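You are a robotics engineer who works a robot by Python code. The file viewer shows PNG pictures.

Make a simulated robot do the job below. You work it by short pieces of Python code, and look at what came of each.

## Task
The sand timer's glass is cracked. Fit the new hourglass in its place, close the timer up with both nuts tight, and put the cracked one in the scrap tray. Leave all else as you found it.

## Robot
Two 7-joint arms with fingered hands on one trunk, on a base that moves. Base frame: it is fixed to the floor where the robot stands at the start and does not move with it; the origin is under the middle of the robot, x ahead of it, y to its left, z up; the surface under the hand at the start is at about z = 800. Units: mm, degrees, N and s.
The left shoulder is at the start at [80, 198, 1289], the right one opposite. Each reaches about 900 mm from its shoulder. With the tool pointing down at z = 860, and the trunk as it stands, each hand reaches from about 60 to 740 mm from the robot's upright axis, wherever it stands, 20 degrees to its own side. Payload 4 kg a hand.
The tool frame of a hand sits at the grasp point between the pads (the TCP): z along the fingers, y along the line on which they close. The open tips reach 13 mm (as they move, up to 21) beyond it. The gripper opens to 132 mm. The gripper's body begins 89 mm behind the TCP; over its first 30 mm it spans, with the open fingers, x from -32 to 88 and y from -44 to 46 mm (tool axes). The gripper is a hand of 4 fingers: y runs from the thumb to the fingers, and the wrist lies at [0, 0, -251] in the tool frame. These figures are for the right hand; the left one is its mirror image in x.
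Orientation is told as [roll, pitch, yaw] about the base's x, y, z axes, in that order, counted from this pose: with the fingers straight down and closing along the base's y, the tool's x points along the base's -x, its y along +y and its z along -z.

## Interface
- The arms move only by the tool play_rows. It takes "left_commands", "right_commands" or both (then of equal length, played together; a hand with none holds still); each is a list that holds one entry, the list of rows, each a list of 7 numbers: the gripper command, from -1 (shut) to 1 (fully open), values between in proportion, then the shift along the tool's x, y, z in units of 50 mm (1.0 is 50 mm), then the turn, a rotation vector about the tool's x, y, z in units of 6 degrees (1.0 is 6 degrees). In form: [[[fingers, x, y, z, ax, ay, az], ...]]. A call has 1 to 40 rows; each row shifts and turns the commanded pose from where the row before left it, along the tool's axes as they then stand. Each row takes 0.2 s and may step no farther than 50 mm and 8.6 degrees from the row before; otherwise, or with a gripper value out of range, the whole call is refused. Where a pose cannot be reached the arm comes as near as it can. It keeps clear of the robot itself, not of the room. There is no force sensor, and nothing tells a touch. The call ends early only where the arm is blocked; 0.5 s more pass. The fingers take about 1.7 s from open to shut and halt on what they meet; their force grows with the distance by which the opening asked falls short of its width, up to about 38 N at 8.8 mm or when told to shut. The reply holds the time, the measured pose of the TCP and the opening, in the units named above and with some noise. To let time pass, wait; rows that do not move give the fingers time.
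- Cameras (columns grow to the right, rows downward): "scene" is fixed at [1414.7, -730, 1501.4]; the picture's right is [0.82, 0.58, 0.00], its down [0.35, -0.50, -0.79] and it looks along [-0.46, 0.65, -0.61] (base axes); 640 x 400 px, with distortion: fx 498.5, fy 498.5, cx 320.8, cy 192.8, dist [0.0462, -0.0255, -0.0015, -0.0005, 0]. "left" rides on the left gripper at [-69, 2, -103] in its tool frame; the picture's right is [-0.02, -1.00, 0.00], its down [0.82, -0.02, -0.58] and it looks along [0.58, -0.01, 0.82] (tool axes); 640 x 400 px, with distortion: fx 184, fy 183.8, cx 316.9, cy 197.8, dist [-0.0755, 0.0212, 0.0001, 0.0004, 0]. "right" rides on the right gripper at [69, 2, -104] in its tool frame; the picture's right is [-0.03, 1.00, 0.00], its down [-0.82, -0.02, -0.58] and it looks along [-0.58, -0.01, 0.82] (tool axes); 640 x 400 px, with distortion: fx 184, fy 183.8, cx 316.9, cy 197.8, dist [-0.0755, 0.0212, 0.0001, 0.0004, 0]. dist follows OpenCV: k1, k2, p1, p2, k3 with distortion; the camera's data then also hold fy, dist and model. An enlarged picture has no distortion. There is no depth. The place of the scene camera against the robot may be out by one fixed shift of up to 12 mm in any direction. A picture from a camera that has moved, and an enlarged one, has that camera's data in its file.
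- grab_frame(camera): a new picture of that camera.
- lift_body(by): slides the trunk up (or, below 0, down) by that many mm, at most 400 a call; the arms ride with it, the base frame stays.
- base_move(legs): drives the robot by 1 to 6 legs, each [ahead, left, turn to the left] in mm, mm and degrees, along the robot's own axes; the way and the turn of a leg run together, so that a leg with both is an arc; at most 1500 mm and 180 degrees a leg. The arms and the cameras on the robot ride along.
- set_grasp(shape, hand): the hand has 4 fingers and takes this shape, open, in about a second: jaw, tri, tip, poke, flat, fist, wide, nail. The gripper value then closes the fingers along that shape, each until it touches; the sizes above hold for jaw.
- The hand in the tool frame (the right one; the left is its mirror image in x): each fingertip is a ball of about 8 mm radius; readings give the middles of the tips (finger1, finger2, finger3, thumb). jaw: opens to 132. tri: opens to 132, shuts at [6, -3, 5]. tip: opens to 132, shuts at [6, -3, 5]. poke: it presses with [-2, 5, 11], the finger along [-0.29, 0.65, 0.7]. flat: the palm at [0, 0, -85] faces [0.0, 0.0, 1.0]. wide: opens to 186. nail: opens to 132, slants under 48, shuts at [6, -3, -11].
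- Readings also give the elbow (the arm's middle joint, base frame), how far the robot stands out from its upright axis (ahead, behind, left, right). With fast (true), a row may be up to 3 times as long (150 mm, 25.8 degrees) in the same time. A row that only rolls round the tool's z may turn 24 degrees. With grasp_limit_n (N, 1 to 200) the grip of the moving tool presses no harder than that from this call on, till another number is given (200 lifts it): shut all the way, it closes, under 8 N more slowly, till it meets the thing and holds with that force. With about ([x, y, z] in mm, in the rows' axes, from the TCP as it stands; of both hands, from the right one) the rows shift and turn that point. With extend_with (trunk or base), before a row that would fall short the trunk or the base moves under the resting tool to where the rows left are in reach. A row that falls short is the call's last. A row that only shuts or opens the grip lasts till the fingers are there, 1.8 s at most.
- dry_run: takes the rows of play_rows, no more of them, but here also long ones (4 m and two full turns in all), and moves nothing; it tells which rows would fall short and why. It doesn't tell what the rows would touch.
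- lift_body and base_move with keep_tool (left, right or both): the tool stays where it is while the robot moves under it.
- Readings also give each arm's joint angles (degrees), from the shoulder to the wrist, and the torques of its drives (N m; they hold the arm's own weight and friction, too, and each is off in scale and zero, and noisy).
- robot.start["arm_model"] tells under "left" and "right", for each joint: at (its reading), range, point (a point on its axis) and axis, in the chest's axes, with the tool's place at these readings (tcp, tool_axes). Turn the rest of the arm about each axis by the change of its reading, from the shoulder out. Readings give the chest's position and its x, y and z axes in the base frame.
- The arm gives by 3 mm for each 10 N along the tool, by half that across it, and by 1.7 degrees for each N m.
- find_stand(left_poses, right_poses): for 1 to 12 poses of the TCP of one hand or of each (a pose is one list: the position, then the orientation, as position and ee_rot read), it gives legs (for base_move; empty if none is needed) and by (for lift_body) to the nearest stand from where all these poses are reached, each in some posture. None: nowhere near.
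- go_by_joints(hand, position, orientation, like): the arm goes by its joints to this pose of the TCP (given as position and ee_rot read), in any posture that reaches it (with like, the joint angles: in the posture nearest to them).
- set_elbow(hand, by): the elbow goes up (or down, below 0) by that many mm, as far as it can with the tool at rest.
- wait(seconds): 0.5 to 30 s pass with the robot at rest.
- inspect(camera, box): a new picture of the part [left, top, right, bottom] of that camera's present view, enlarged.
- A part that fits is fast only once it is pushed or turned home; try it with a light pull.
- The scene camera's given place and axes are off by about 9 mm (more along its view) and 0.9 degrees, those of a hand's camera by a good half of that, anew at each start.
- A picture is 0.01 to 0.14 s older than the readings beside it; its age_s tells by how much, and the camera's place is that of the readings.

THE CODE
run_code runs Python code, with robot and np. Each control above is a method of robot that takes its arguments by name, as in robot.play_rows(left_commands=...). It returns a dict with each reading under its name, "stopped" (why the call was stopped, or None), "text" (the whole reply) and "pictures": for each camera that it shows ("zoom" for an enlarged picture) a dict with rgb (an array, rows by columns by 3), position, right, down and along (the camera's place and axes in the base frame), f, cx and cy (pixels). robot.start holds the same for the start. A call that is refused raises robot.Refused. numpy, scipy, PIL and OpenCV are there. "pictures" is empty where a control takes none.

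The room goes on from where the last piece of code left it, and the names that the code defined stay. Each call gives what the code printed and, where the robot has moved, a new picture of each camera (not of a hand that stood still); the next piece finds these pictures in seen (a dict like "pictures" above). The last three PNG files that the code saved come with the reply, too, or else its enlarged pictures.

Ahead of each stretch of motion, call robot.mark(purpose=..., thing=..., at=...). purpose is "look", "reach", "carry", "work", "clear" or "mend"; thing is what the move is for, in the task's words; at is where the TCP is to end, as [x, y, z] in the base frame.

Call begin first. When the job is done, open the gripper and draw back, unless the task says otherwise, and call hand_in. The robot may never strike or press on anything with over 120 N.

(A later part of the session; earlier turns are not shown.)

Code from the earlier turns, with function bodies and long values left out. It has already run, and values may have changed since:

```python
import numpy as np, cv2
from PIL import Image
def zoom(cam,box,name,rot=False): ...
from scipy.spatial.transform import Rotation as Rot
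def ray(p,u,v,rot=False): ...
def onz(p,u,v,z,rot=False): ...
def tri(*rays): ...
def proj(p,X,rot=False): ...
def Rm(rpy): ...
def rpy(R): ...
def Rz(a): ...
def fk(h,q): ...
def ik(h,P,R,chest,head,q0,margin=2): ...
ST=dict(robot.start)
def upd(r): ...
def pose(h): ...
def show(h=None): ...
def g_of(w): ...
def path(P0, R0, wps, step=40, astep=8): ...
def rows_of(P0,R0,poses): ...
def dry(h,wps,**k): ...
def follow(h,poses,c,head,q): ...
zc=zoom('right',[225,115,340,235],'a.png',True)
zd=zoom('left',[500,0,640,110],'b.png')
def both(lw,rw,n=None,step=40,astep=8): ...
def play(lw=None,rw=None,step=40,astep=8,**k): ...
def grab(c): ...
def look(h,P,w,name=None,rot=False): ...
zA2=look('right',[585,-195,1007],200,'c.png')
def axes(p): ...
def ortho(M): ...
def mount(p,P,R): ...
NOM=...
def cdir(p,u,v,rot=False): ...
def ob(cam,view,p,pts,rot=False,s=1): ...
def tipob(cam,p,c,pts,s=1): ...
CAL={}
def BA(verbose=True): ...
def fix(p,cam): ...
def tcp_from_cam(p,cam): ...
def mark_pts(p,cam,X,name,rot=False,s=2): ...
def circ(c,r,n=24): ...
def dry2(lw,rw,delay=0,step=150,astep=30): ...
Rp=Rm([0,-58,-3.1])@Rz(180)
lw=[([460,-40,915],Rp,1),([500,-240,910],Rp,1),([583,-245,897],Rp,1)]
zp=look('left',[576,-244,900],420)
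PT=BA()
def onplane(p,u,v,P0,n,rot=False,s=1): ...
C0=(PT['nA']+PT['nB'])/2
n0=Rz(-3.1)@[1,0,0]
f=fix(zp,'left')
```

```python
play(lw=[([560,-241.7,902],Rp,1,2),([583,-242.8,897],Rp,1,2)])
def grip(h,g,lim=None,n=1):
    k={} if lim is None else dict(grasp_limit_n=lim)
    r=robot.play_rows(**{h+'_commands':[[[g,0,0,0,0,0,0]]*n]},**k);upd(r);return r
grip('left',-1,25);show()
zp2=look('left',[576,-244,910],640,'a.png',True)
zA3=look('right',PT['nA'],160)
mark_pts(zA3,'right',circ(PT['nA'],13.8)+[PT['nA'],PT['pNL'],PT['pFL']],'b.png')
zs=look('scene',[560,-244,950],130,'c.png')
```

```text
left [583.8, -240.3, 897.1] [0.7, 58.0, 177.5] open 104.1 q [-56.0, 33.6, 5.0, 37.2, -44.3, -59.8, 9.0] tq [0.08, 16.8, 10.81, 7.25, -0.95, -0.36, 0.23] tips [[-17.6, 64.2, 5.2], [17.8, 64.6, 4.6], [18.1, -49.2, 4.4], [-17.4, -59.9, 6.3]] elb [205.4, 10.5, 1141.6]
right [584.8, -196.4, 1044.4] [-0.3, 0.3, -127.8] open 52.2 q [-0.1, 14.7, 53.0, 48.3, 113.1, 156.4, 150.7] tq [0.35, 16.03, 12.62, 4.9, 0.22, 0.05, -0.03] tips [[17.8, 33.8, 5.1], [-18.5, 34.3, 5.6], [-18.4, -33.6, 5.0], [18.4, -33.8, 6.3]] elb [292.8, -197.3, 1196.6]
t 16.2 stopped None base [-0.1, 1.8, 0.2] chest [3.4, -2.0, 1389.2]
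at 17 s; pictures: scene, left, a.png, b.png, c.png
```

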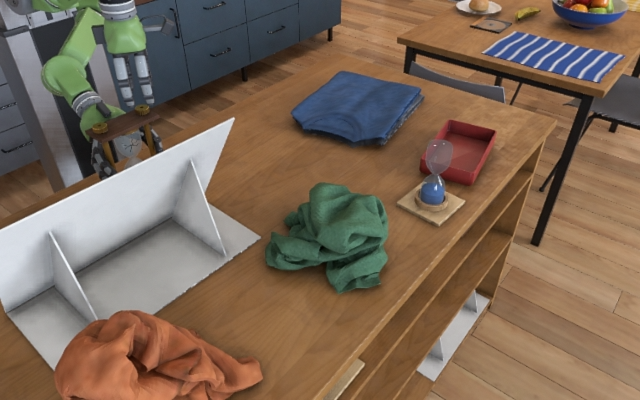

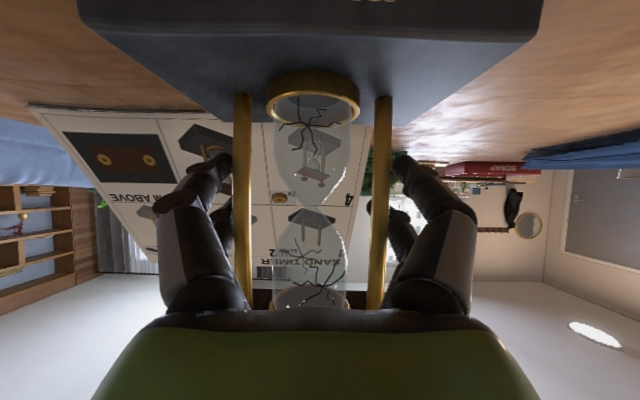

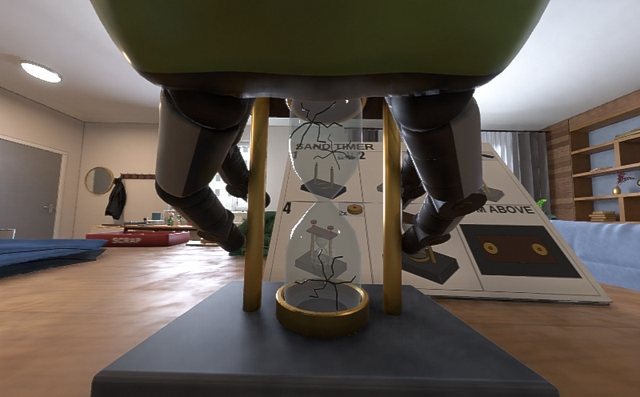

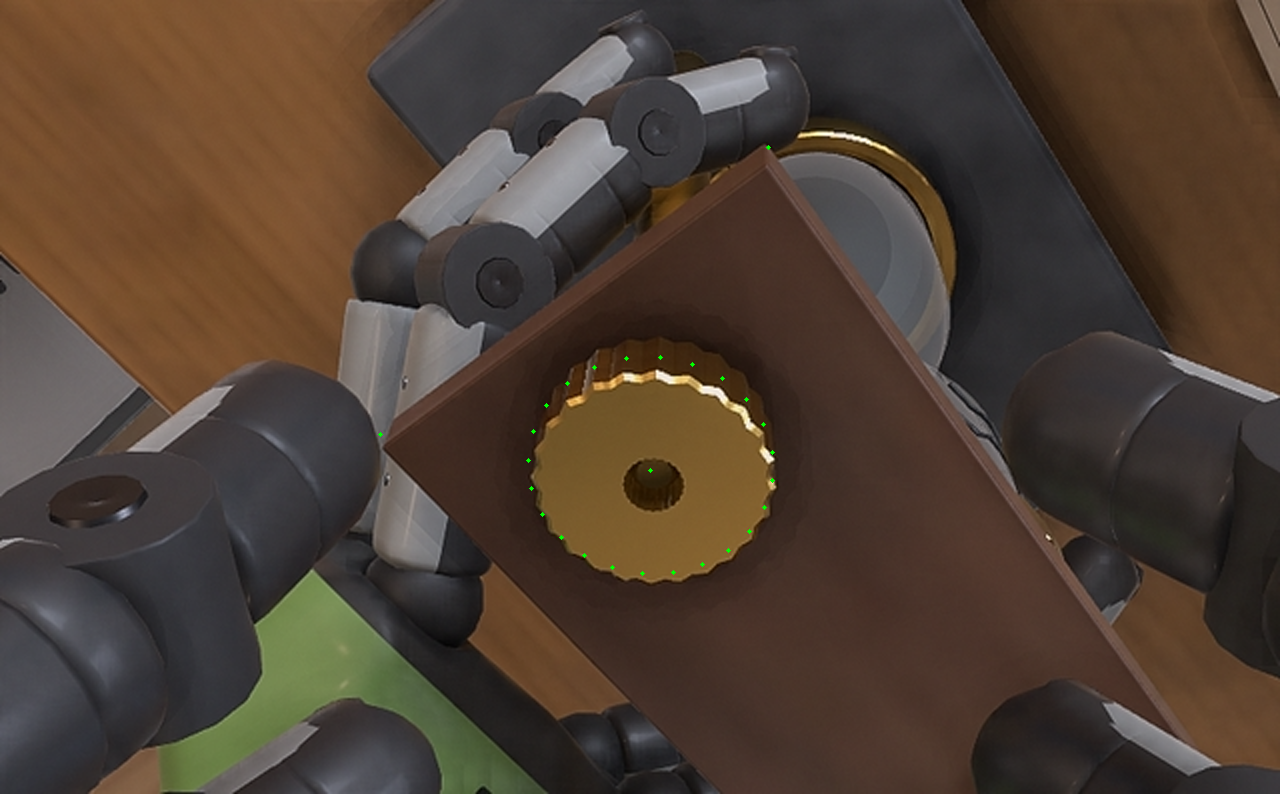

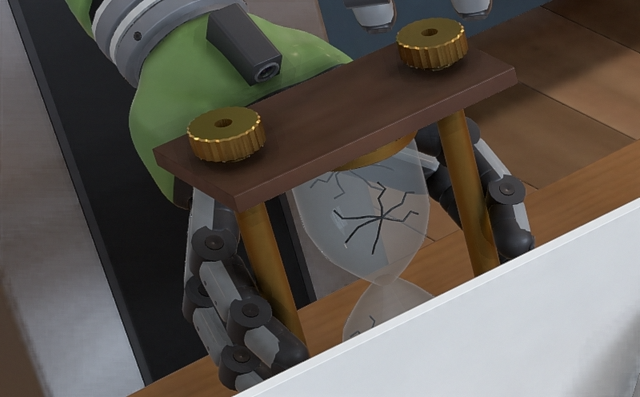

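```python
def toolcam(p,cam):
    t,A=NOM[cam];d=CAL[cam];q=dict(p);q['position']=t+A@d[:3];B=A@Rot.from_rotvec(np.radians(d[3:])).as_matrix()
    q['right'],q['down'],q['along']=B.T;return q
def intool(p,cam,u,v,z,s=1,rot=False): return onz(toolcam(p,cam),(u+.5)/s-.5,(v+.5)/s-.5,z,rot)
for z in (36,38.2,40):
    c=intool(zA3,'right',653,485,z,2);l=intool(zA3,'right',531,483,z,2);r_=intool(zA3,'right',776,485,z,2)
    print(z,c,np.linalg.norm(l-r_))
P,R=pose('right');print(P+R@intool(zA3,'right',653,485,38.2,2),tcp_from_cam(zA3,'right')[0],tcp_from_cam(zA2,'right')[0])
CMD={}
CMD['right']=(np.array([584.7,-196.2,1044.6]),Rm([-0.2,0.2,-127.8]))
CMD['left']=(np.array([583,-242.8,897.]),Rp)
print(CMD['right'][0]+CMD['right'][1]@intool(zA3,'right',653,485,38.3,2))
```

```text
36 [-2.8 -5.2 36. ] 27.021439720550443
38.2 [-4.1 -5.4 38.2] 27.451844393030196
40 [-5.1 -5.5 40. ] 27.80399367051363
[ 578.  -196.1 1006.2] [ 584.9 -197.4 1045.9] [ 584.8 -195.6 1045.8]
[ 577.9 -196.  1006.3]
at 17 s; pictures: none, as the robot has not moved
```

```python
def go(lw=None,rw=None,step=40,astep=8,**k):
    ps={};
    for h,w in (('left',lw),('right',rw)):
        if w is not None: ps[h]=path(*CMD[h],w,step,astep)
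    n=max(len(p) for p in ps.values())
    for h in ps: ps[h]+=[ps[h][-1]]*(n-len(ps[h]))
    r=robot.play_rows(**{h+'_commands':[rows_of(*CMD[h],ps[h])] for h in ps},**k);upd(r)
    for h in ps: CMD[h]=(ps[h][-1][0],ps[h][-1][1])
    if r['stopped']:print('STOPPED',r['text'])
    return r
def err(h):
    P,R=pose(h);return P-CMD[h][0],np.degrees(Rot.from_matrix(R@CMD[h][1].T).as_rotvec())
def st(h):
    e=err(h);print(h,np.array(ST[h+'_position']),'cmd',CMD[h][0],'err',e[0],e[1],'yaw',ST[h+'_ee_rot'][2],'open',ST[h+'_opening'],'J7',ST[h+'_joint angles'][6],'tq',ST[h+'_joint torques'],'tips',ST[h+'_fingertips'])
robot.mark(purpose='reach',thing='left nut',at=[578,-196,1007])
go(rw=[([578.2,-196.1,1025],Rm([0,0,-132]),-0.3,1),([578.2,-196.1,1007],Rm([0,0,-135]),-0.35,2)]);st('right')
zA4=look('right',PT['nA'],160);mark_pts(zA4,'right',[],'a.png')
print(intool(zA4,'right',*proj(toolcam(zA4,'right'),[0,0,.7])[0],.7),proj(toolcam(zA4,'right'),[0,0,.7])*2)
zs=look('scene',[578,-215,1005],70,'b.png')
```

```text
right [ 576.9 -197.  1007.4] cmd [ 578.2 -196.1 1007. ] err [-1.3 -0.9  0.4] [ 0.2  0.2 -0.1] yaw -135.1 open 41.6 J7 161.7 tq [-0.07, 16.07, 12.04, 5.62, 0.25, -0.08, 0.05] tips [[18.7, 29.6, 5.1], [-18.1, 29.4, 4.9], [-17.8, -28.9, 5.0], [17.9, -29.2, 5.4]]
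Traceback (most recent call last):
  File "code24", line 18, in <module>
    zA4=look('right',PT['nA'],160);mark_pts(zA4,'right',[],'a.png')
                                   ~~~~~~~~^^^^^^^^^^^^^^^^^^^^^^^^
  File "code17", line 9, in mark_pts
    for u,v in proj(fix(p,cam),np.array(X,float)):
               ~~~~^^^^^^^^^^^^^^^^^^^^^^^^^^^^^^
  File "code3", line 24, in proj
    X=np.atleast_2d(X)-p['position']
      ~~~~~~~~~~~~~~~~^~~~~~~~~~~~~~
ValueError: operands could not be broadcast together with shapes (1,0) (3,)
at 18 s; pictures: scene, right, left, 082_zoom.png
```

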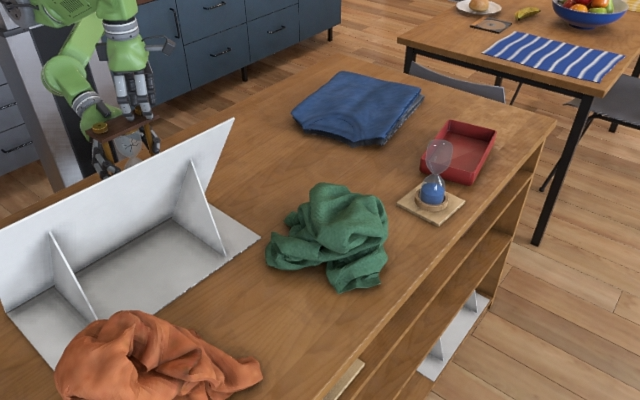

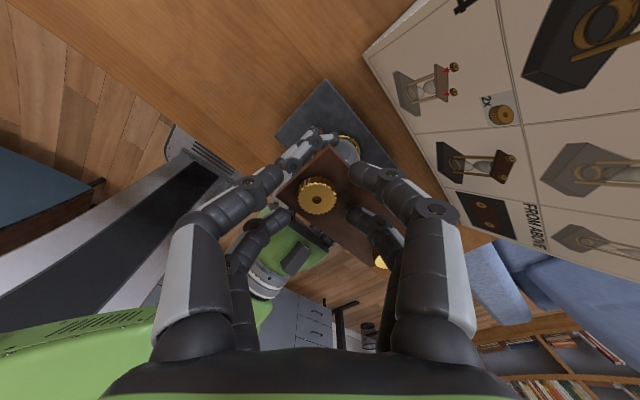

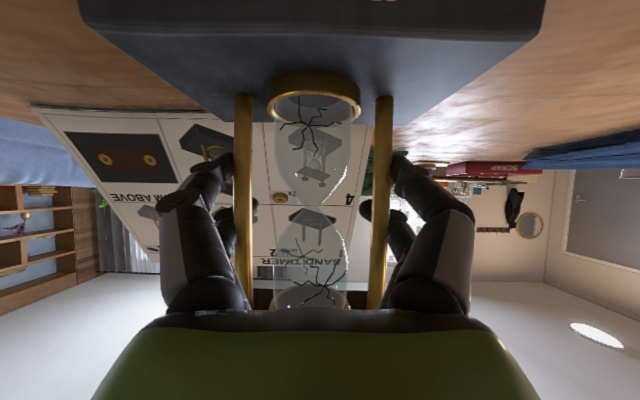

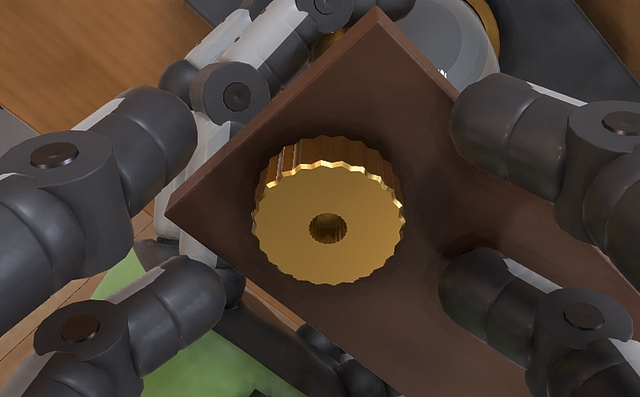

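```python
def big(p,name,rot=False,s=2):
    im=Image.fromarray(cv2.resize(p['rgb'],None,fx=s,fy=s,interpolation=cv2.INTER_CUBIC));(im.rotate(180) if rot else im).save(name)
for z in (-1,0.7,2):
    print(z,intool(zA4,'right',327.5,228,z),np.linalg.norm(intool(zA4,'right',250,224,z)-intool(zA4,'right',406,224,z)))
zs=look('scene',[578,-215,1005],100,'b.png');show('left')
```

```text
-1 [ 2.4  0.  -1. ] 26.867747323724107
0.7 [ 1.1 -0.   0.7] 27.3194434526169
2 [ 0.2 -0.1  2. ] 27.664858139417262
left [583.9, -240.5, 897.2] [0.5, 58.1, 177.4] open 89.8 q [-56.0, 33.5, 5.1, 37.3, -44.4, -59.6, 8.9] tq [0.61, 15.96, 10.5, 6.97, -0.87, -0.53, 0.32] tips [[-17.9, 60.7, 6.7], [17.7, 54.2, 5.3], [18.6, -41.8, 2.8], [-17.7, -55.2, 6.6]] elb [207.4, 10.4, 1141.0]
t 18.2 stopped None base [-0.1, 1.8, 0.2] chest [3.3, -2.1, 1389.2]
at 18 s; pictures: b.png
```

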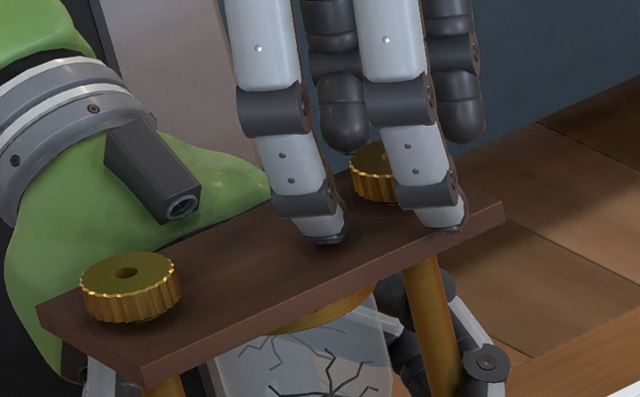

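```python
grip('right',-1,25);st('right')
zA5=look('right',PT['nA'],160,'a.png')
```

```text
right [ 578.1 -196.6 1007.8] cmd [ 578.2 -196.1 1007. ] err [-0.1 -0.5  0.8] [ 0.2  0.2 -0.1] yaw -135.1 open 0.1 J7 161.8 tq [0.44, 16.28, 12.82, 5.88, 0.02, 0.0, -0.06] tips [[19.0, 7.2, 5.0], [-17.8, 5.8, 5.7], [-18.4, -6.0, 4.8], [18.7, -4.6, 4.2]]
at 20 s; pictures: scene, right, a.png
```

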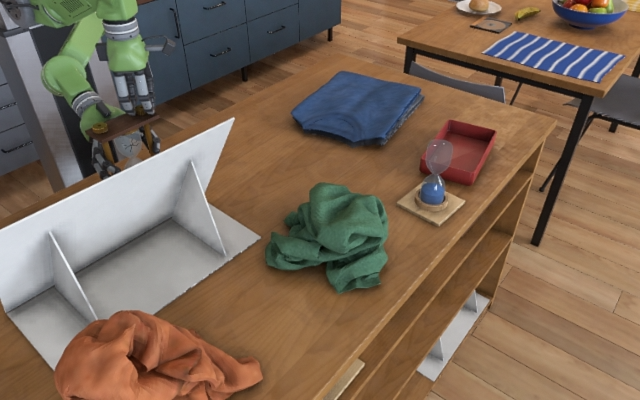

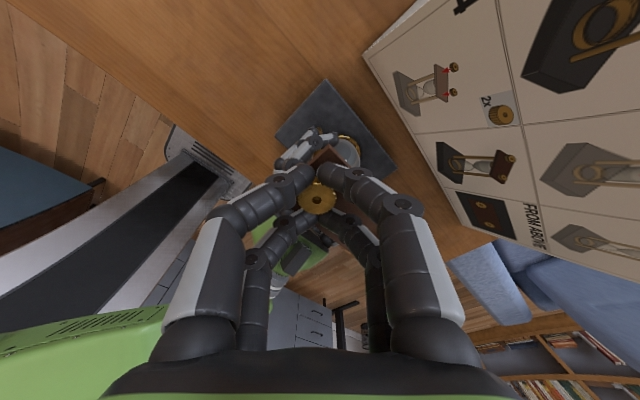

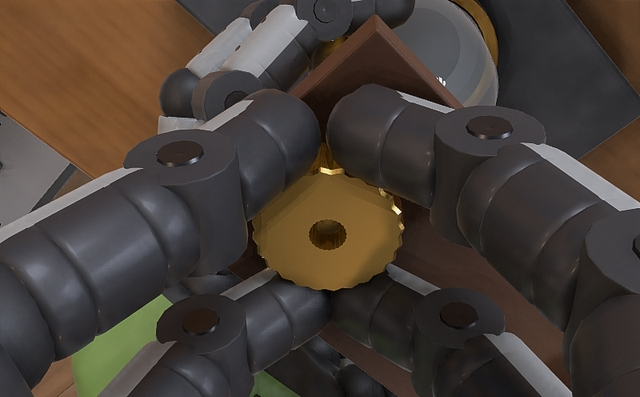

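```python
def roll(h,deg,g=-1,per=22,**k):
    # deg: yaw change seen from above (CCW +), hand pointing down
    n=int(np.ceil(abs(deg)/per));rows=[[g,0,0,0,0,0,-deg/n/6]]*n
    r=robot.play_rows(**{h+'_commands':[rows]},**k);upd(r)
    CMD[h]=(CMD[h][0],CMD[h][1]@Rz(-deg))
    if r['stopped']:print('STOPPED',r['text'])
    return r
robot.mark(purpose='work',thing='unscrew the left nut',at=[578,-196,1008])
roll('right',37.5,per=8);st('right');st('left')
zA6=look('right',PT['nA'],160,'a.png')
```

```text
right [ 577.8 -196.8 1006.9] cmd [ 578.2 -196.1 1007. ] err [-0.4 -0.7 -0.1] [ 0.1 -0.   0.1] yaw -97.4 open 0.1 J7 128.0 tq [-1.15, 16.34, 13.15, 5.86, 0.76, 0.42, -0.07] tips [[17.6, 5.9, 4.9], [-17.8, 1.0, 2.1], [-18.9, -6.0, 4.2], [18.9, -0.2, 3.6]]
left [ 583.8 -240.6  897.2] cmd [ 583.  -242.8  897. ] err [0.8 2.2 0.2] [-0.3 -0.2 -0.1] yaw 177.3 open 89.7 J7 9.0 tq [0.25, 16.38, 10.14, 6.97, -0.76, -0.35, 0.31] tips [[-17.9, 60.7, 6.7], [17.7, 54.2, 5.3], [18.6, -41.8, 2.8], [-18.3, -56.2, 6.1]]
at 22 s; pictures: scene, right, a.png
```

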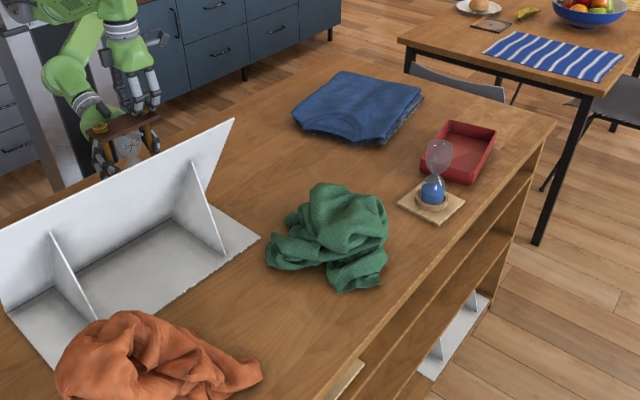

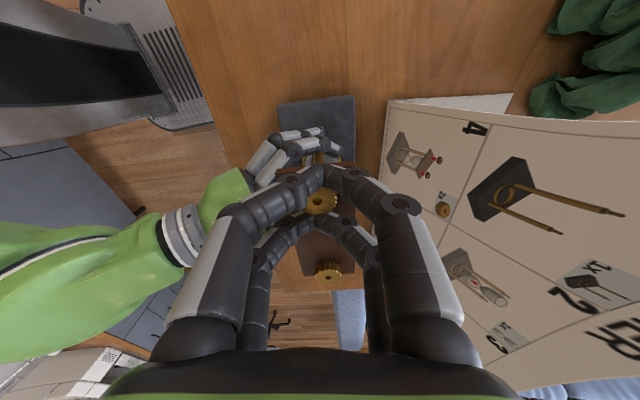

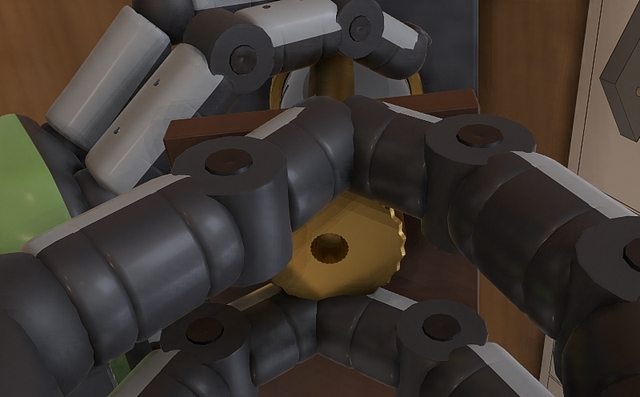

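```python
roll('right',290);st('right');st('left')
zA7=look('right',PT['nA'],160,'a.png')
zs=look('scene',[578,-215,1005],100,'b.png')
```

```text
right [ 578.4 -196.5 1008.1] cmd [ 578.2 -196.1 1007. ] err [ 0.2 -0.4  1.1] [0.1 0.2 0.3] yaw -167.2 open 0.1 J7 -146.9 tq [-1.11, 14.9, 13.03, 5.32, 0.69, 0.57, -0.08] tips [[17.6, 5.9, 4.9], [-17.8, 1.0, 2.1], [-18.9, -6.0, 4.2], [20.5, 0.8, 2.2]]
left [ 583.8 -240.5  897.3] cmd [ 583.  -242.8  897. ] err [0.8 2.3 0.3] [-0.3 -0.5 -0. ] yaw 177.4 open 88.9 J7 8.7 tq [-0.09, 15.54, 10.58, 7.2, -0.58, -0.24, 0.32] tips [[-17.9, 61.4, 5.6], [17.7, 54.2, 5.3], [17.6, -43.4, 4.2], [-18.7, -54.4, 5.0]]
at 25 s; pictures: scene, right, a.png, b.png
```

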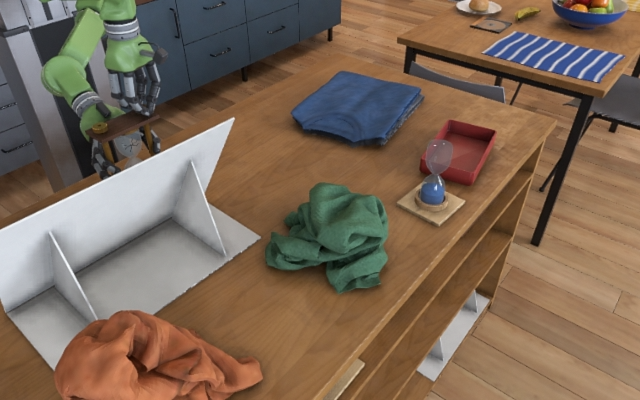

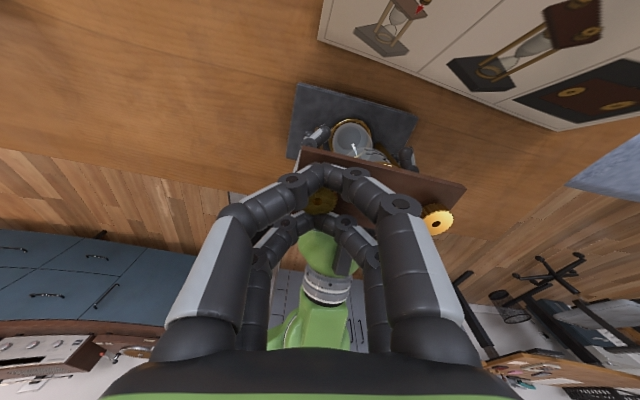

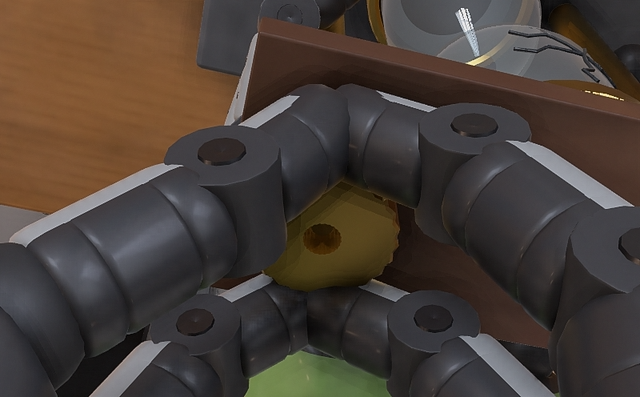

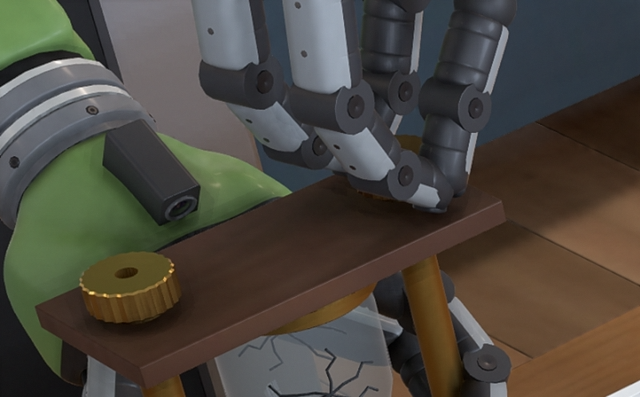

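```python
def shift(h,d,g,n=1):
    P,R=CMD[h];return go(**{h[0]+'w':[(P+np.array(d,float),R,g,n)]})
def zbox(h,box,name=None,rot=False):
    z=robot.inspect(camera=h,box=box)['pictures']['zoom']
    if name:
        im=Image.fromarray(z['rgb']);(im.rotate(180) if rot else im).save(name)
    return z
def flow(a,b,box):
    x0,y0,x1,y1=box;A=cv2.cvtColor(a['rgb'],cv2.COLOR_RGB2GRAY).astype(np.float32);B=cv2.cvtColor(b['rgb'],cv2.COLOR_RGB2GRAY).astype(np.float32)
    m=cv2.matchTemplate(B,A[y0:y1,x0:x1],cv2.TM_CCOEFF_NORMED);_,mx,_,l=cv2.minMaxLoc(m);return l[0]-x0,l[1]-y0,round(mx,2)
b0=zbox('right',[270,130,470,255])
shift('right',[0,0,4],-1);st('right')
b1=zbox('right',[270,130,470,255],'a.png')
big(b0,'b.png',s=1)
print(b0['f'],flow(b0,b1,(500,250,600,350)),flow(b0,b1,(130,200,190,260)))
zs=look('scene',[578,-215,1005],100,'c.png')
```

```text
right [ 577.8 -194.8 1009. ] cmd [ 578.2 -196.1 1011. ] err [-0.4  1.3 -2. ] [0.1 0.3 0.1] yaw -167.4 open 0.1 J7 -147.1 tq [-0.58, 17.1, 15.67, 7.34, 0.7, 0.54, -0.07] tips [[17.6, 5.9, 4.9], [-18.1, 0.2, 3.2], [-18.9, -6.0, 4.2], [20.5, 0.8, 2.2]]
554.4 (-1, -2, 0.99) (0, -2, 0.95)
at 25 s; pictures: scene, a.png, b.png, c.png
```

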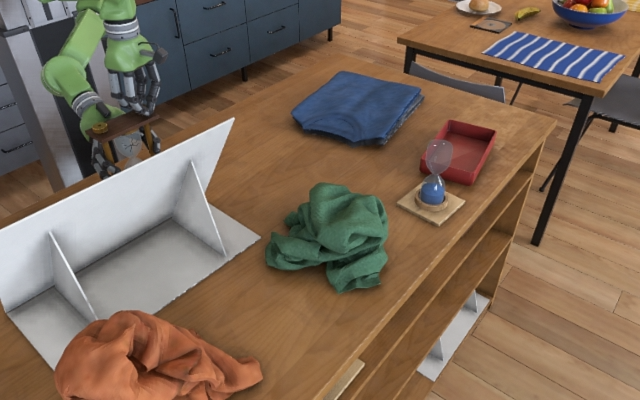

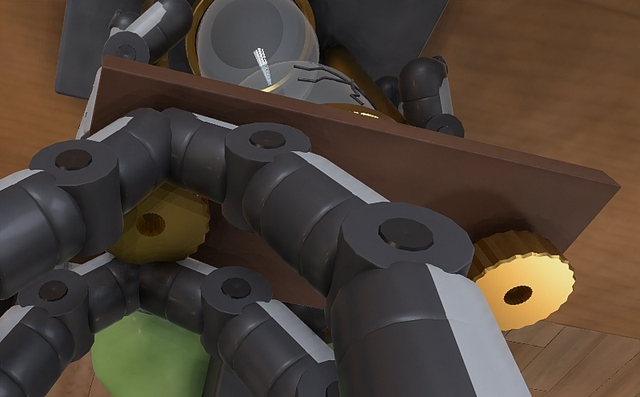

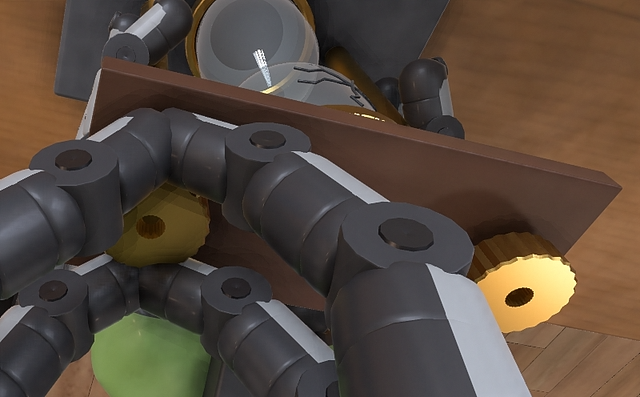

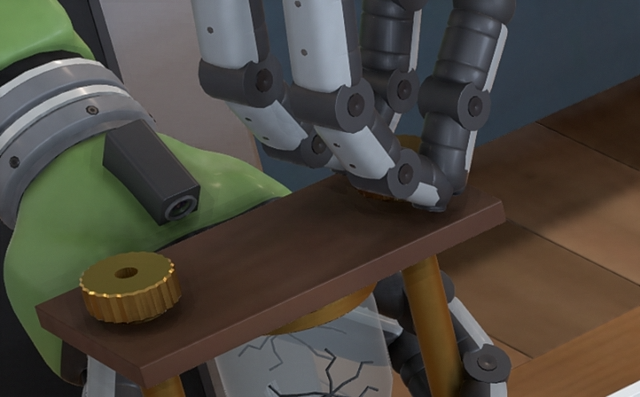

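```python
def rewind(h,deg,dz=0,g=-0.58):
    n=int(np.ceil(abs(deg)/23.5));rows=[[g,0,0,0,0,0,0]]+([[g,0,0,-dz/50,0,0,0]] if dz else [])+[[g,0,0,0,0,0,-deg/n/6]]*n
    r=robot.play_rows(**{h+'_commands':[rows]});upd(r)
    CMD[h]=(CMD[h][0]+CMD[h][1]@[0,0,-dz],CMD[h][1]@Rz(-deg))
    if r['stopped']:print('STOPPED',r['text'])
    return r
rewind('right',-327.5,-2.5);st('right')
zA8=look('right',PT['nA'],160,'a.png')
zs=look('scene',[578,-215,1005],100,'b.png')
```

```text
right [ 577.9 -195.6 1010.1] cmd [ 578.2 -196.1 1008.5] err [-0.3  0.5  1.6] [ 0.2  0.1 -0.1] yaw -135.1 open 27.5 J7 156.4 tq [-0.11, 15.66, 12.67, 4.94, 0.07, -0.07, -0.1] tips [[17.8, 22.4, 5.3], [-18.5, 21.6, 5.7], [-18.2, -22.0, 5.2], [18.6, -21.8, 6.2]]
at 30 s; pictures: scene, right, a.png, b.png
```

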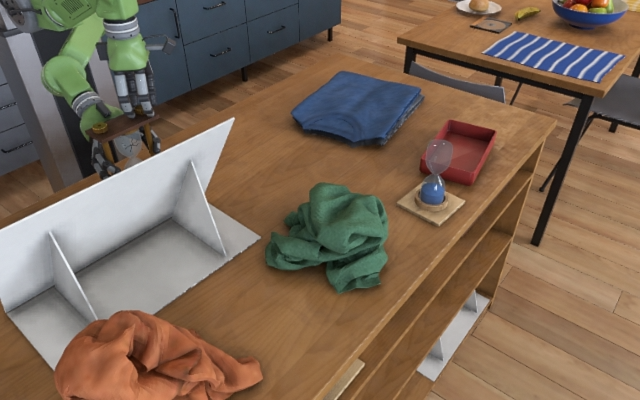

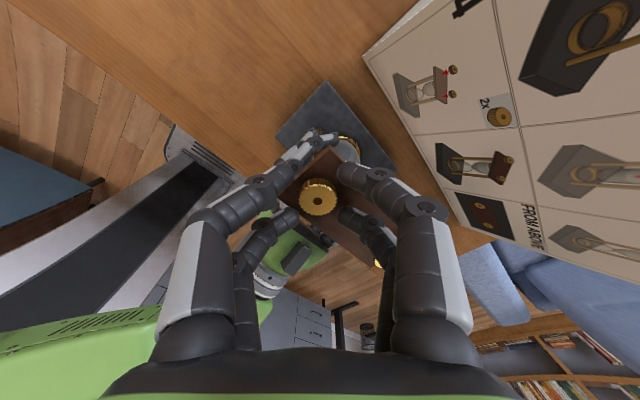

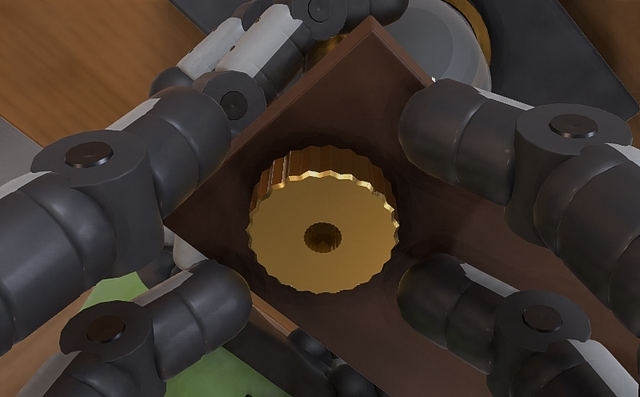

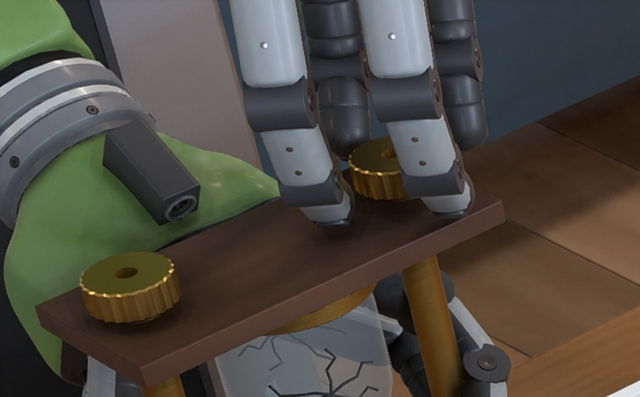

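```python
def stroke(h,deg,dz=0,g=-0.98,per=23.5,**k):
    n=int(np.ceil(abs(deg)/per));rows=[[g,0,0,0,0,0,0]]+([[g,0,0,-dz/50,0,0,0]] if dz else [])+[[g,0,0,0,0,0,-deg/n/6]]*n
    r=robot.play_rows(**{h+'_commands':[rows]},**k);upd(r)
    CMD[h]=(CMD[h][0]+CMD[h][1]@[0,0,-dz],CMD[h][1]@Rz(-deg))
    if r['stopped']:print('STOPPED',r['text'])
    return r
stroke('right',327.5,4);st('right')
b2=zbox('right',[270,130,470,255],'a.png')
print(flow(b0,b2,(500,250,600,350)),flow(b0,b2,(130,200,190,260)))
zs=look('scene',[578,-215,1005],100,'b.png')
```

```text
right [ 577.6 -195.2 1013.6] cmd [ 578.2 -196.1 1012.5] err [-0.6  0.9  1.1] [0.1 0.3 0.1] yaw -167.4 open 0.0 J7 -146.9 tq [-1.34, 14.86, 12.75, 5.1, 0.55, 0.06, -0.04] tips [[17.6, 5.6, 5.6], [-17.9, 2.4, 3.9], [-18.0, -3.2, 1.0], [18.4, 0.8, 2.0]]
(-9, -21, 0.95) (0, -13, 0.73)
at 34 s; pictures: scene, right, a.png, b.png
```

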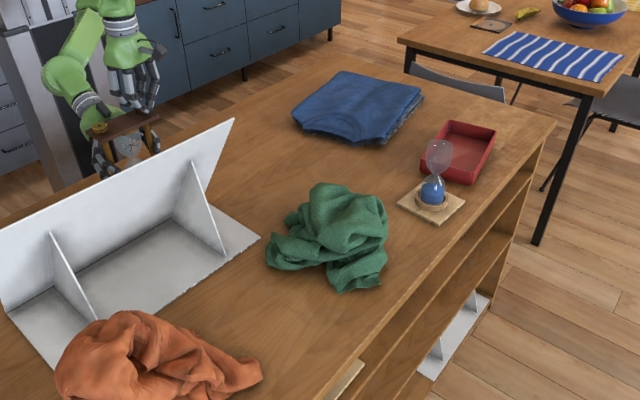

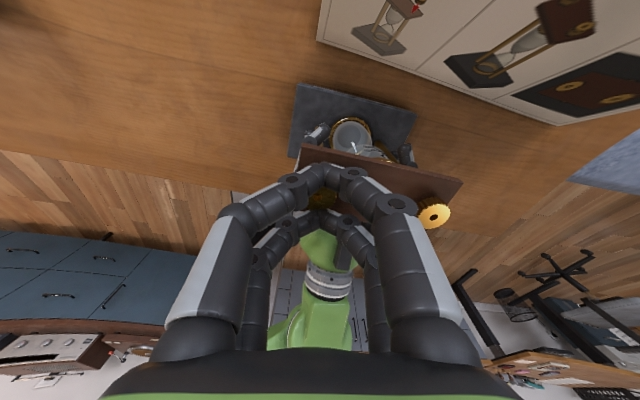

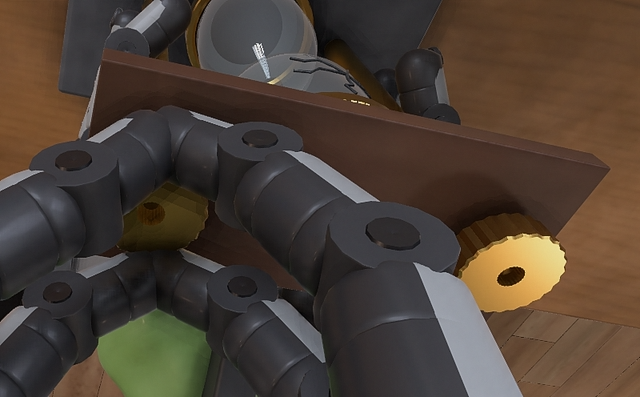

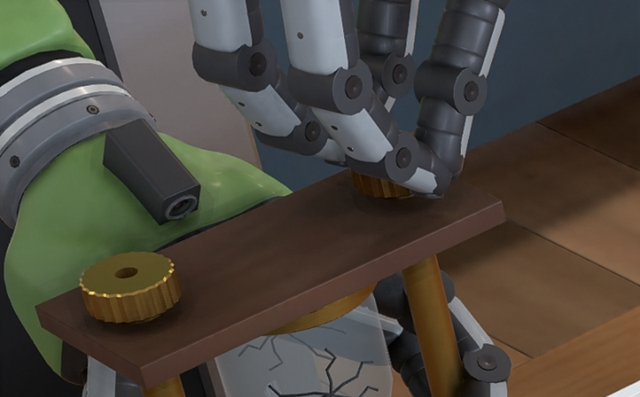

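```python
robot.mark(purpose='mend',thing='left nut: take it with three fingers instead',at=[578,-196,1028])
rewind('right',-327.5,15.5);st('right')
zA9=look('right',PT['nA'],160,'a.png')
zs=look('scene',[578,-215,1005],100,'b.png')
upd(robot.set_grasp(shape='tri',hand='right'));st('right')
```

```text
right [ 578.5 -194.9 1028.5] cmd [ 578.2 -196.1 1028. ] err [0.3 1.2 0.5] [ 0.2  0.1 -0.1] yaw -135.1 open 28.6 J7 155.6 tq [0.03, 15.25, 12.22, 5.54, 0.06, -0.05, 0.03] tips [[17.8, 22.9, 5.4], [-18.6, 21.2, 5.3], [-18.0, -21.4, 4.7], [18.4, -21.2, 5.0]]
right [ 577.8 -196.3 1029. ] cmd [ 578.2 -196.1 1028. ] err [-0.4 -0.2  1. ] [-0.1  0.1 -0.1] yaw -135.1 open 126.6 J7 155.6 tq [0.13, 15.41, 12.31, 5.26, 0.13, 0.04, -0.09] tips [[17.2, 72.7, 5.7], [-18.2, 73.0, 5.4], [-18.0, -73.6, 6.0], [18.0, -72.8, 5.7]]
at 39 s; pictures: scene, right, a.png, b.png
```

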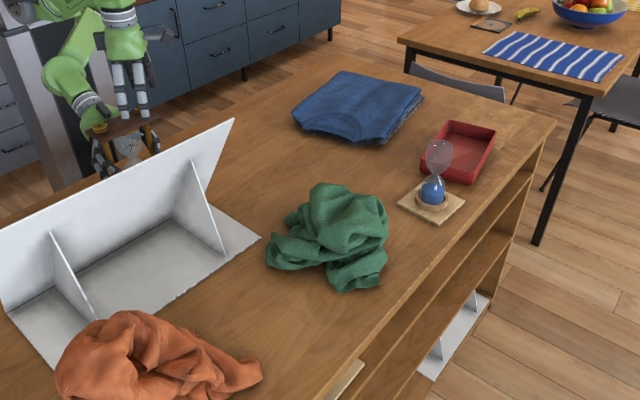

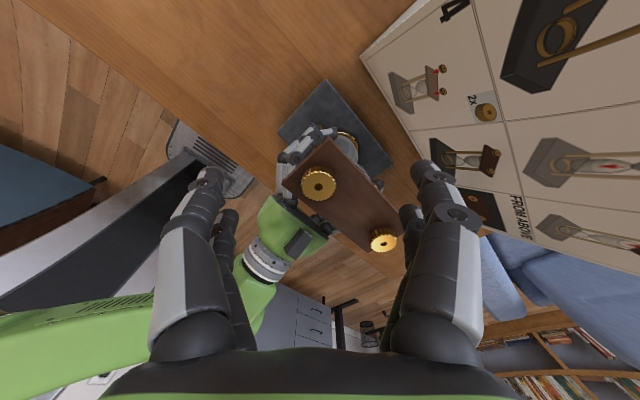

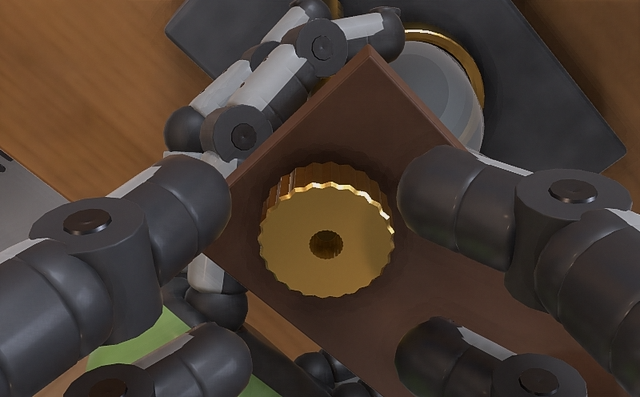

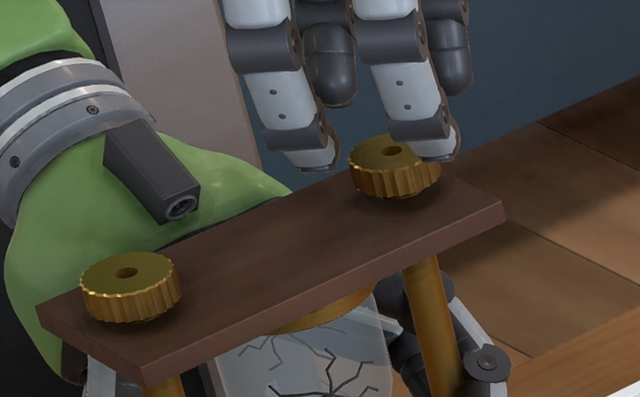

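```python
sA2=zs
grip('right',g_of(42));st('right')
zA10=look('right',PT['nA'],200,'a.png')
```

```text
right [ 577.8 -196.3 1028.9] cmd [ 578.2 -196.1 1028. ] err [-0.4 -0.2  0.9] [-0.1  0.1 -0.1] yaw -135.1 open 41.6 J7 155.6 tq [0.01, 16.09, 12.15, 5.05, 0.16, 0.03, -0.06] tips [[18.2, 29.0, 4.7], [-17.7, 28.5, 5.2], [-17.6, -29.0, 4.7], [18.3, -28.0, 5.1]]
at 42 s; pictures: scene, right, a.png
```

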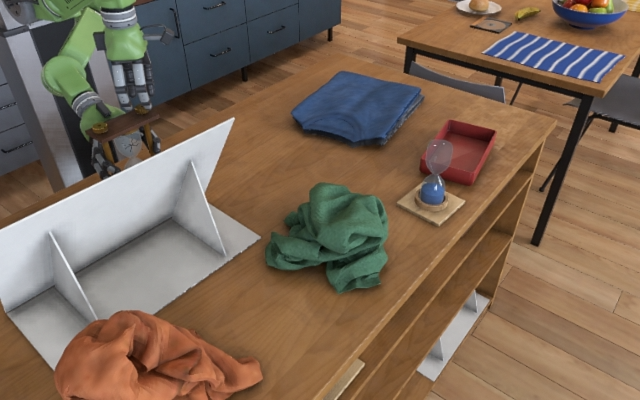

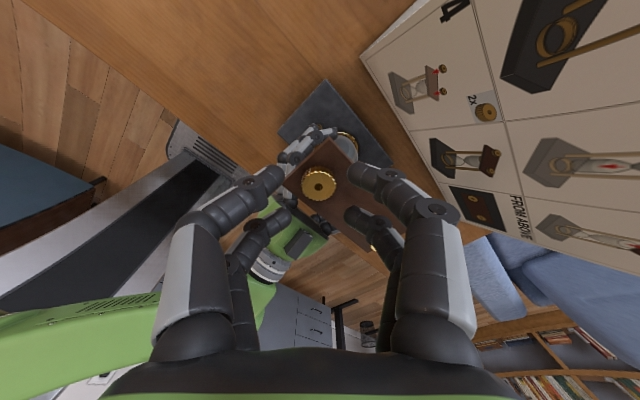

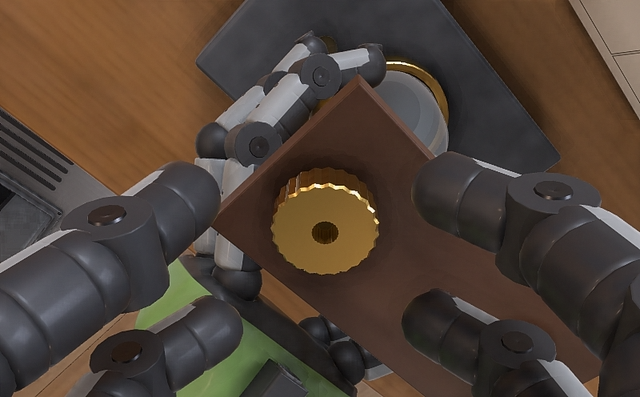

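```python
print(intool(zA10,'right',325,232,20))
robot.mark(purpose='work',thing='unscrew the left nut',at=[578,-196,1009])
P,R=CMD['right']
go(rw=[([578.2,-196.1,1008.5],R,-0.58,2)])
grip('right',-1,10);st('right')
zA11=look('right',PT['nA'],160,'a.png')
```

```text
[-0.3  1.2 20. ]
right [ 577.  -196.5 1009.1] cmd [ 578.2 -196.1 1008.5] err [-1.2 -0.4  0.6] [-0.1  0.1 -0.1] yaw -135.1 open 0.0 J7 159.1 tq [-0.1, 16.26, 12.5, 5.66, 0.45, 0.14, -0.08] tips [[17.4, 7.1, 6.2], [-17.8, 7.5, 4.6], [-18.1, -5.7, 4.8], [19.9, -5.1, 5.2]]
at 44 s; pictures: scene, right, a.png
```

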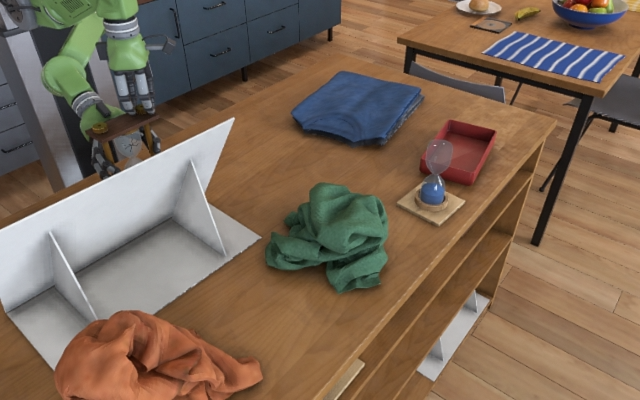

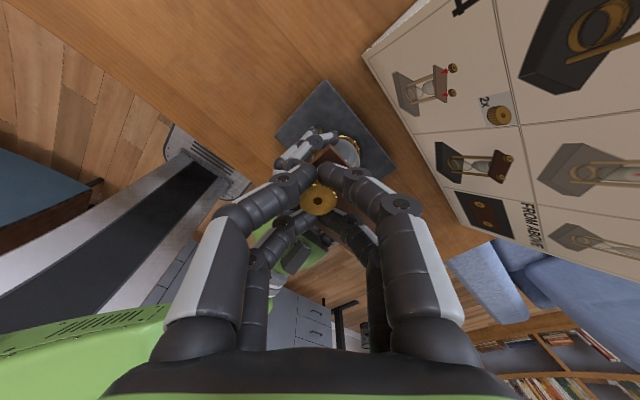

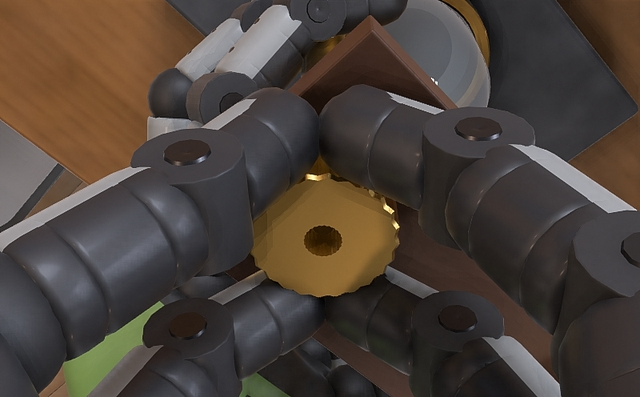

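```python
c0=zbox('right',[240,140,400,240])
shift('right',[0,0,2.5],-1);st('right')
c1=zbox('right',[240,140,400,240],'a.png')
print('plate',flow(c0,c1,(330,20,420,70)),'nut',flow(c0,c1,(290,215,360,275)))
big(c0,'b.png',s=1)
```

```text
right [ 577.1 -196.6 1009.6] cmd [ 578.2 -196.1 1011. ] err [-1.1 -0.5 -1.4] [-0.1  0.1 -0.1] yaw -135.1 open 0.0 J7 159.0 tq [-0.59, 17.73, 14.45, 6.57, 0.42, 0.26, -0.06] tips [[18.4, 6.9, 5.4], [-18.3, 5.4, 4.8], [-18.1, -5.7, 4.8], [19.9, -5.1, 5.2]]
plate (-2, 0, 0.99) nut (-2, 0, 0.98)
at 45 s; pictures: scene, a.png, b.png
```

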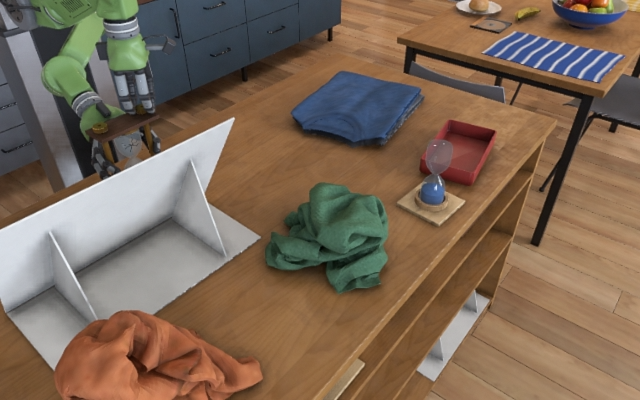

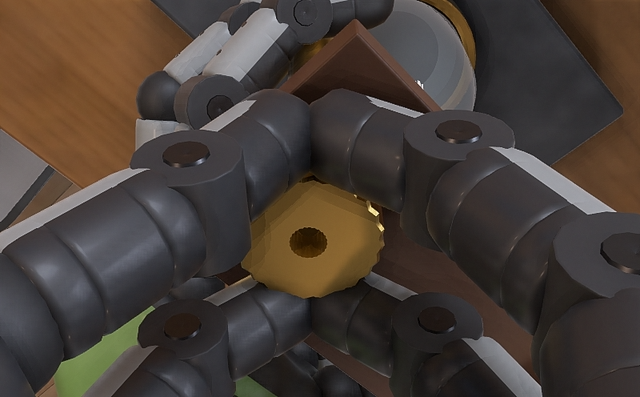

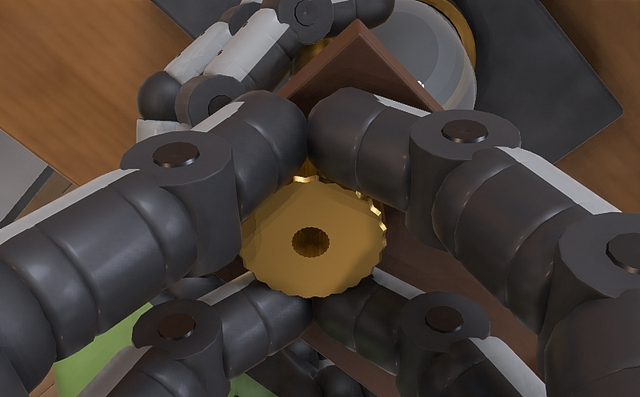

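```python
roll('right',327.5,per=23.5);st('right')
b3=zbox('right',[270,130,470,255],'a.png')
print(flow(b0,b3,(500,250,600,350)),flow(b2,b3,(470,220,570,310)),flow(b0,b3,(130,200,190,260)))
zs=look('scene',[578,-215,1005],100,'b.png')
```

```text
right [ 578.  -196.3 1011.9] cmd [ 578.2 -196.1 1011. ] err [-0.2 -0.2  0.9] [0.1 0.2 0.3] yaw -167.2 open 0.0 J7 -146.7 tq [-1.08, 16.33, 13.74, 5.74, 0.97, 0.39, -0.09] tips [[17.2, 7.6, 5.7], [-17.7, 5.2, 5.1], [-18.1, -5.7, 4.8], [19.4, -4.7, 5.1]]
(-9, -10, 0.97) (0, 11, 0.99) (-2, -4, 0.88)
at 48 s; pictures: scene, right, a.png, b.png
```

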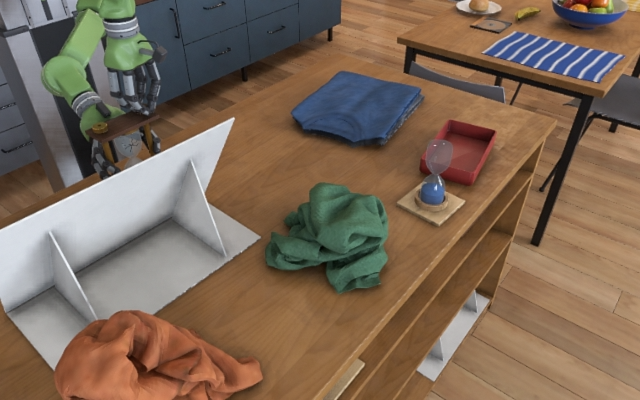

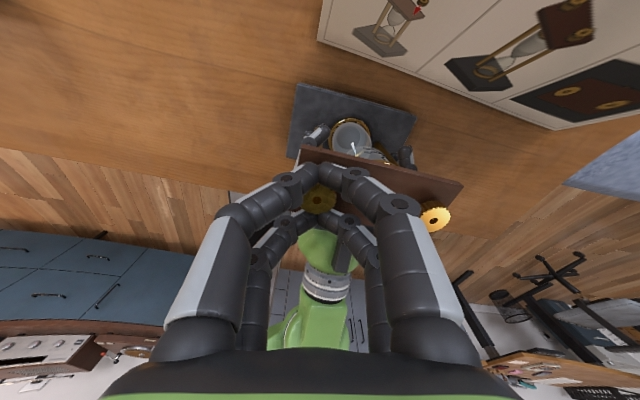

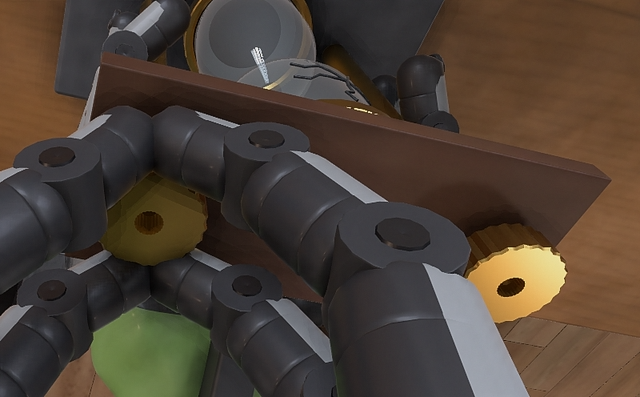

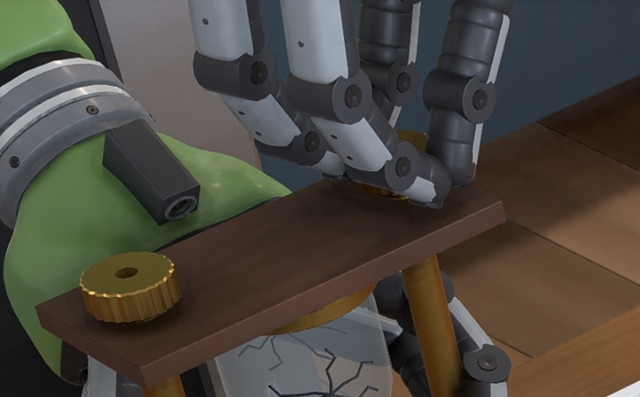

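```python
shift('right',[0,0,2.5],-1);st('right')
b4=zbox('right',[270,130,470,255],'a.png')
print('nutB',flow(b3,b4,(470,230,570,320)),'nut',flow(b3,b4,(125,200,180,250)))
```

```text
right [ 578.4 -196.2 1012. ] cmd [ 578.2 -196.1 1013.5] err [ 0.2 -0.1 -1.5] [-0.1  0.3  0.2] yaw -167.3 open 0.0 J7 -146.8 tq [-0.86, 17.19, 15.74, 7.46, 0.76, 0.45, -0.03] tips [[17.2, 7.6, 5.7], [-17.7, 5.2, 5.1], [-18.1, -5.7, 4.8], [19.4, -4.7, 5.1]]
nutB (-3, -1, 0.99) nut (0, -2, 0.98)
at 49 s; pictures: scene, a.png
```

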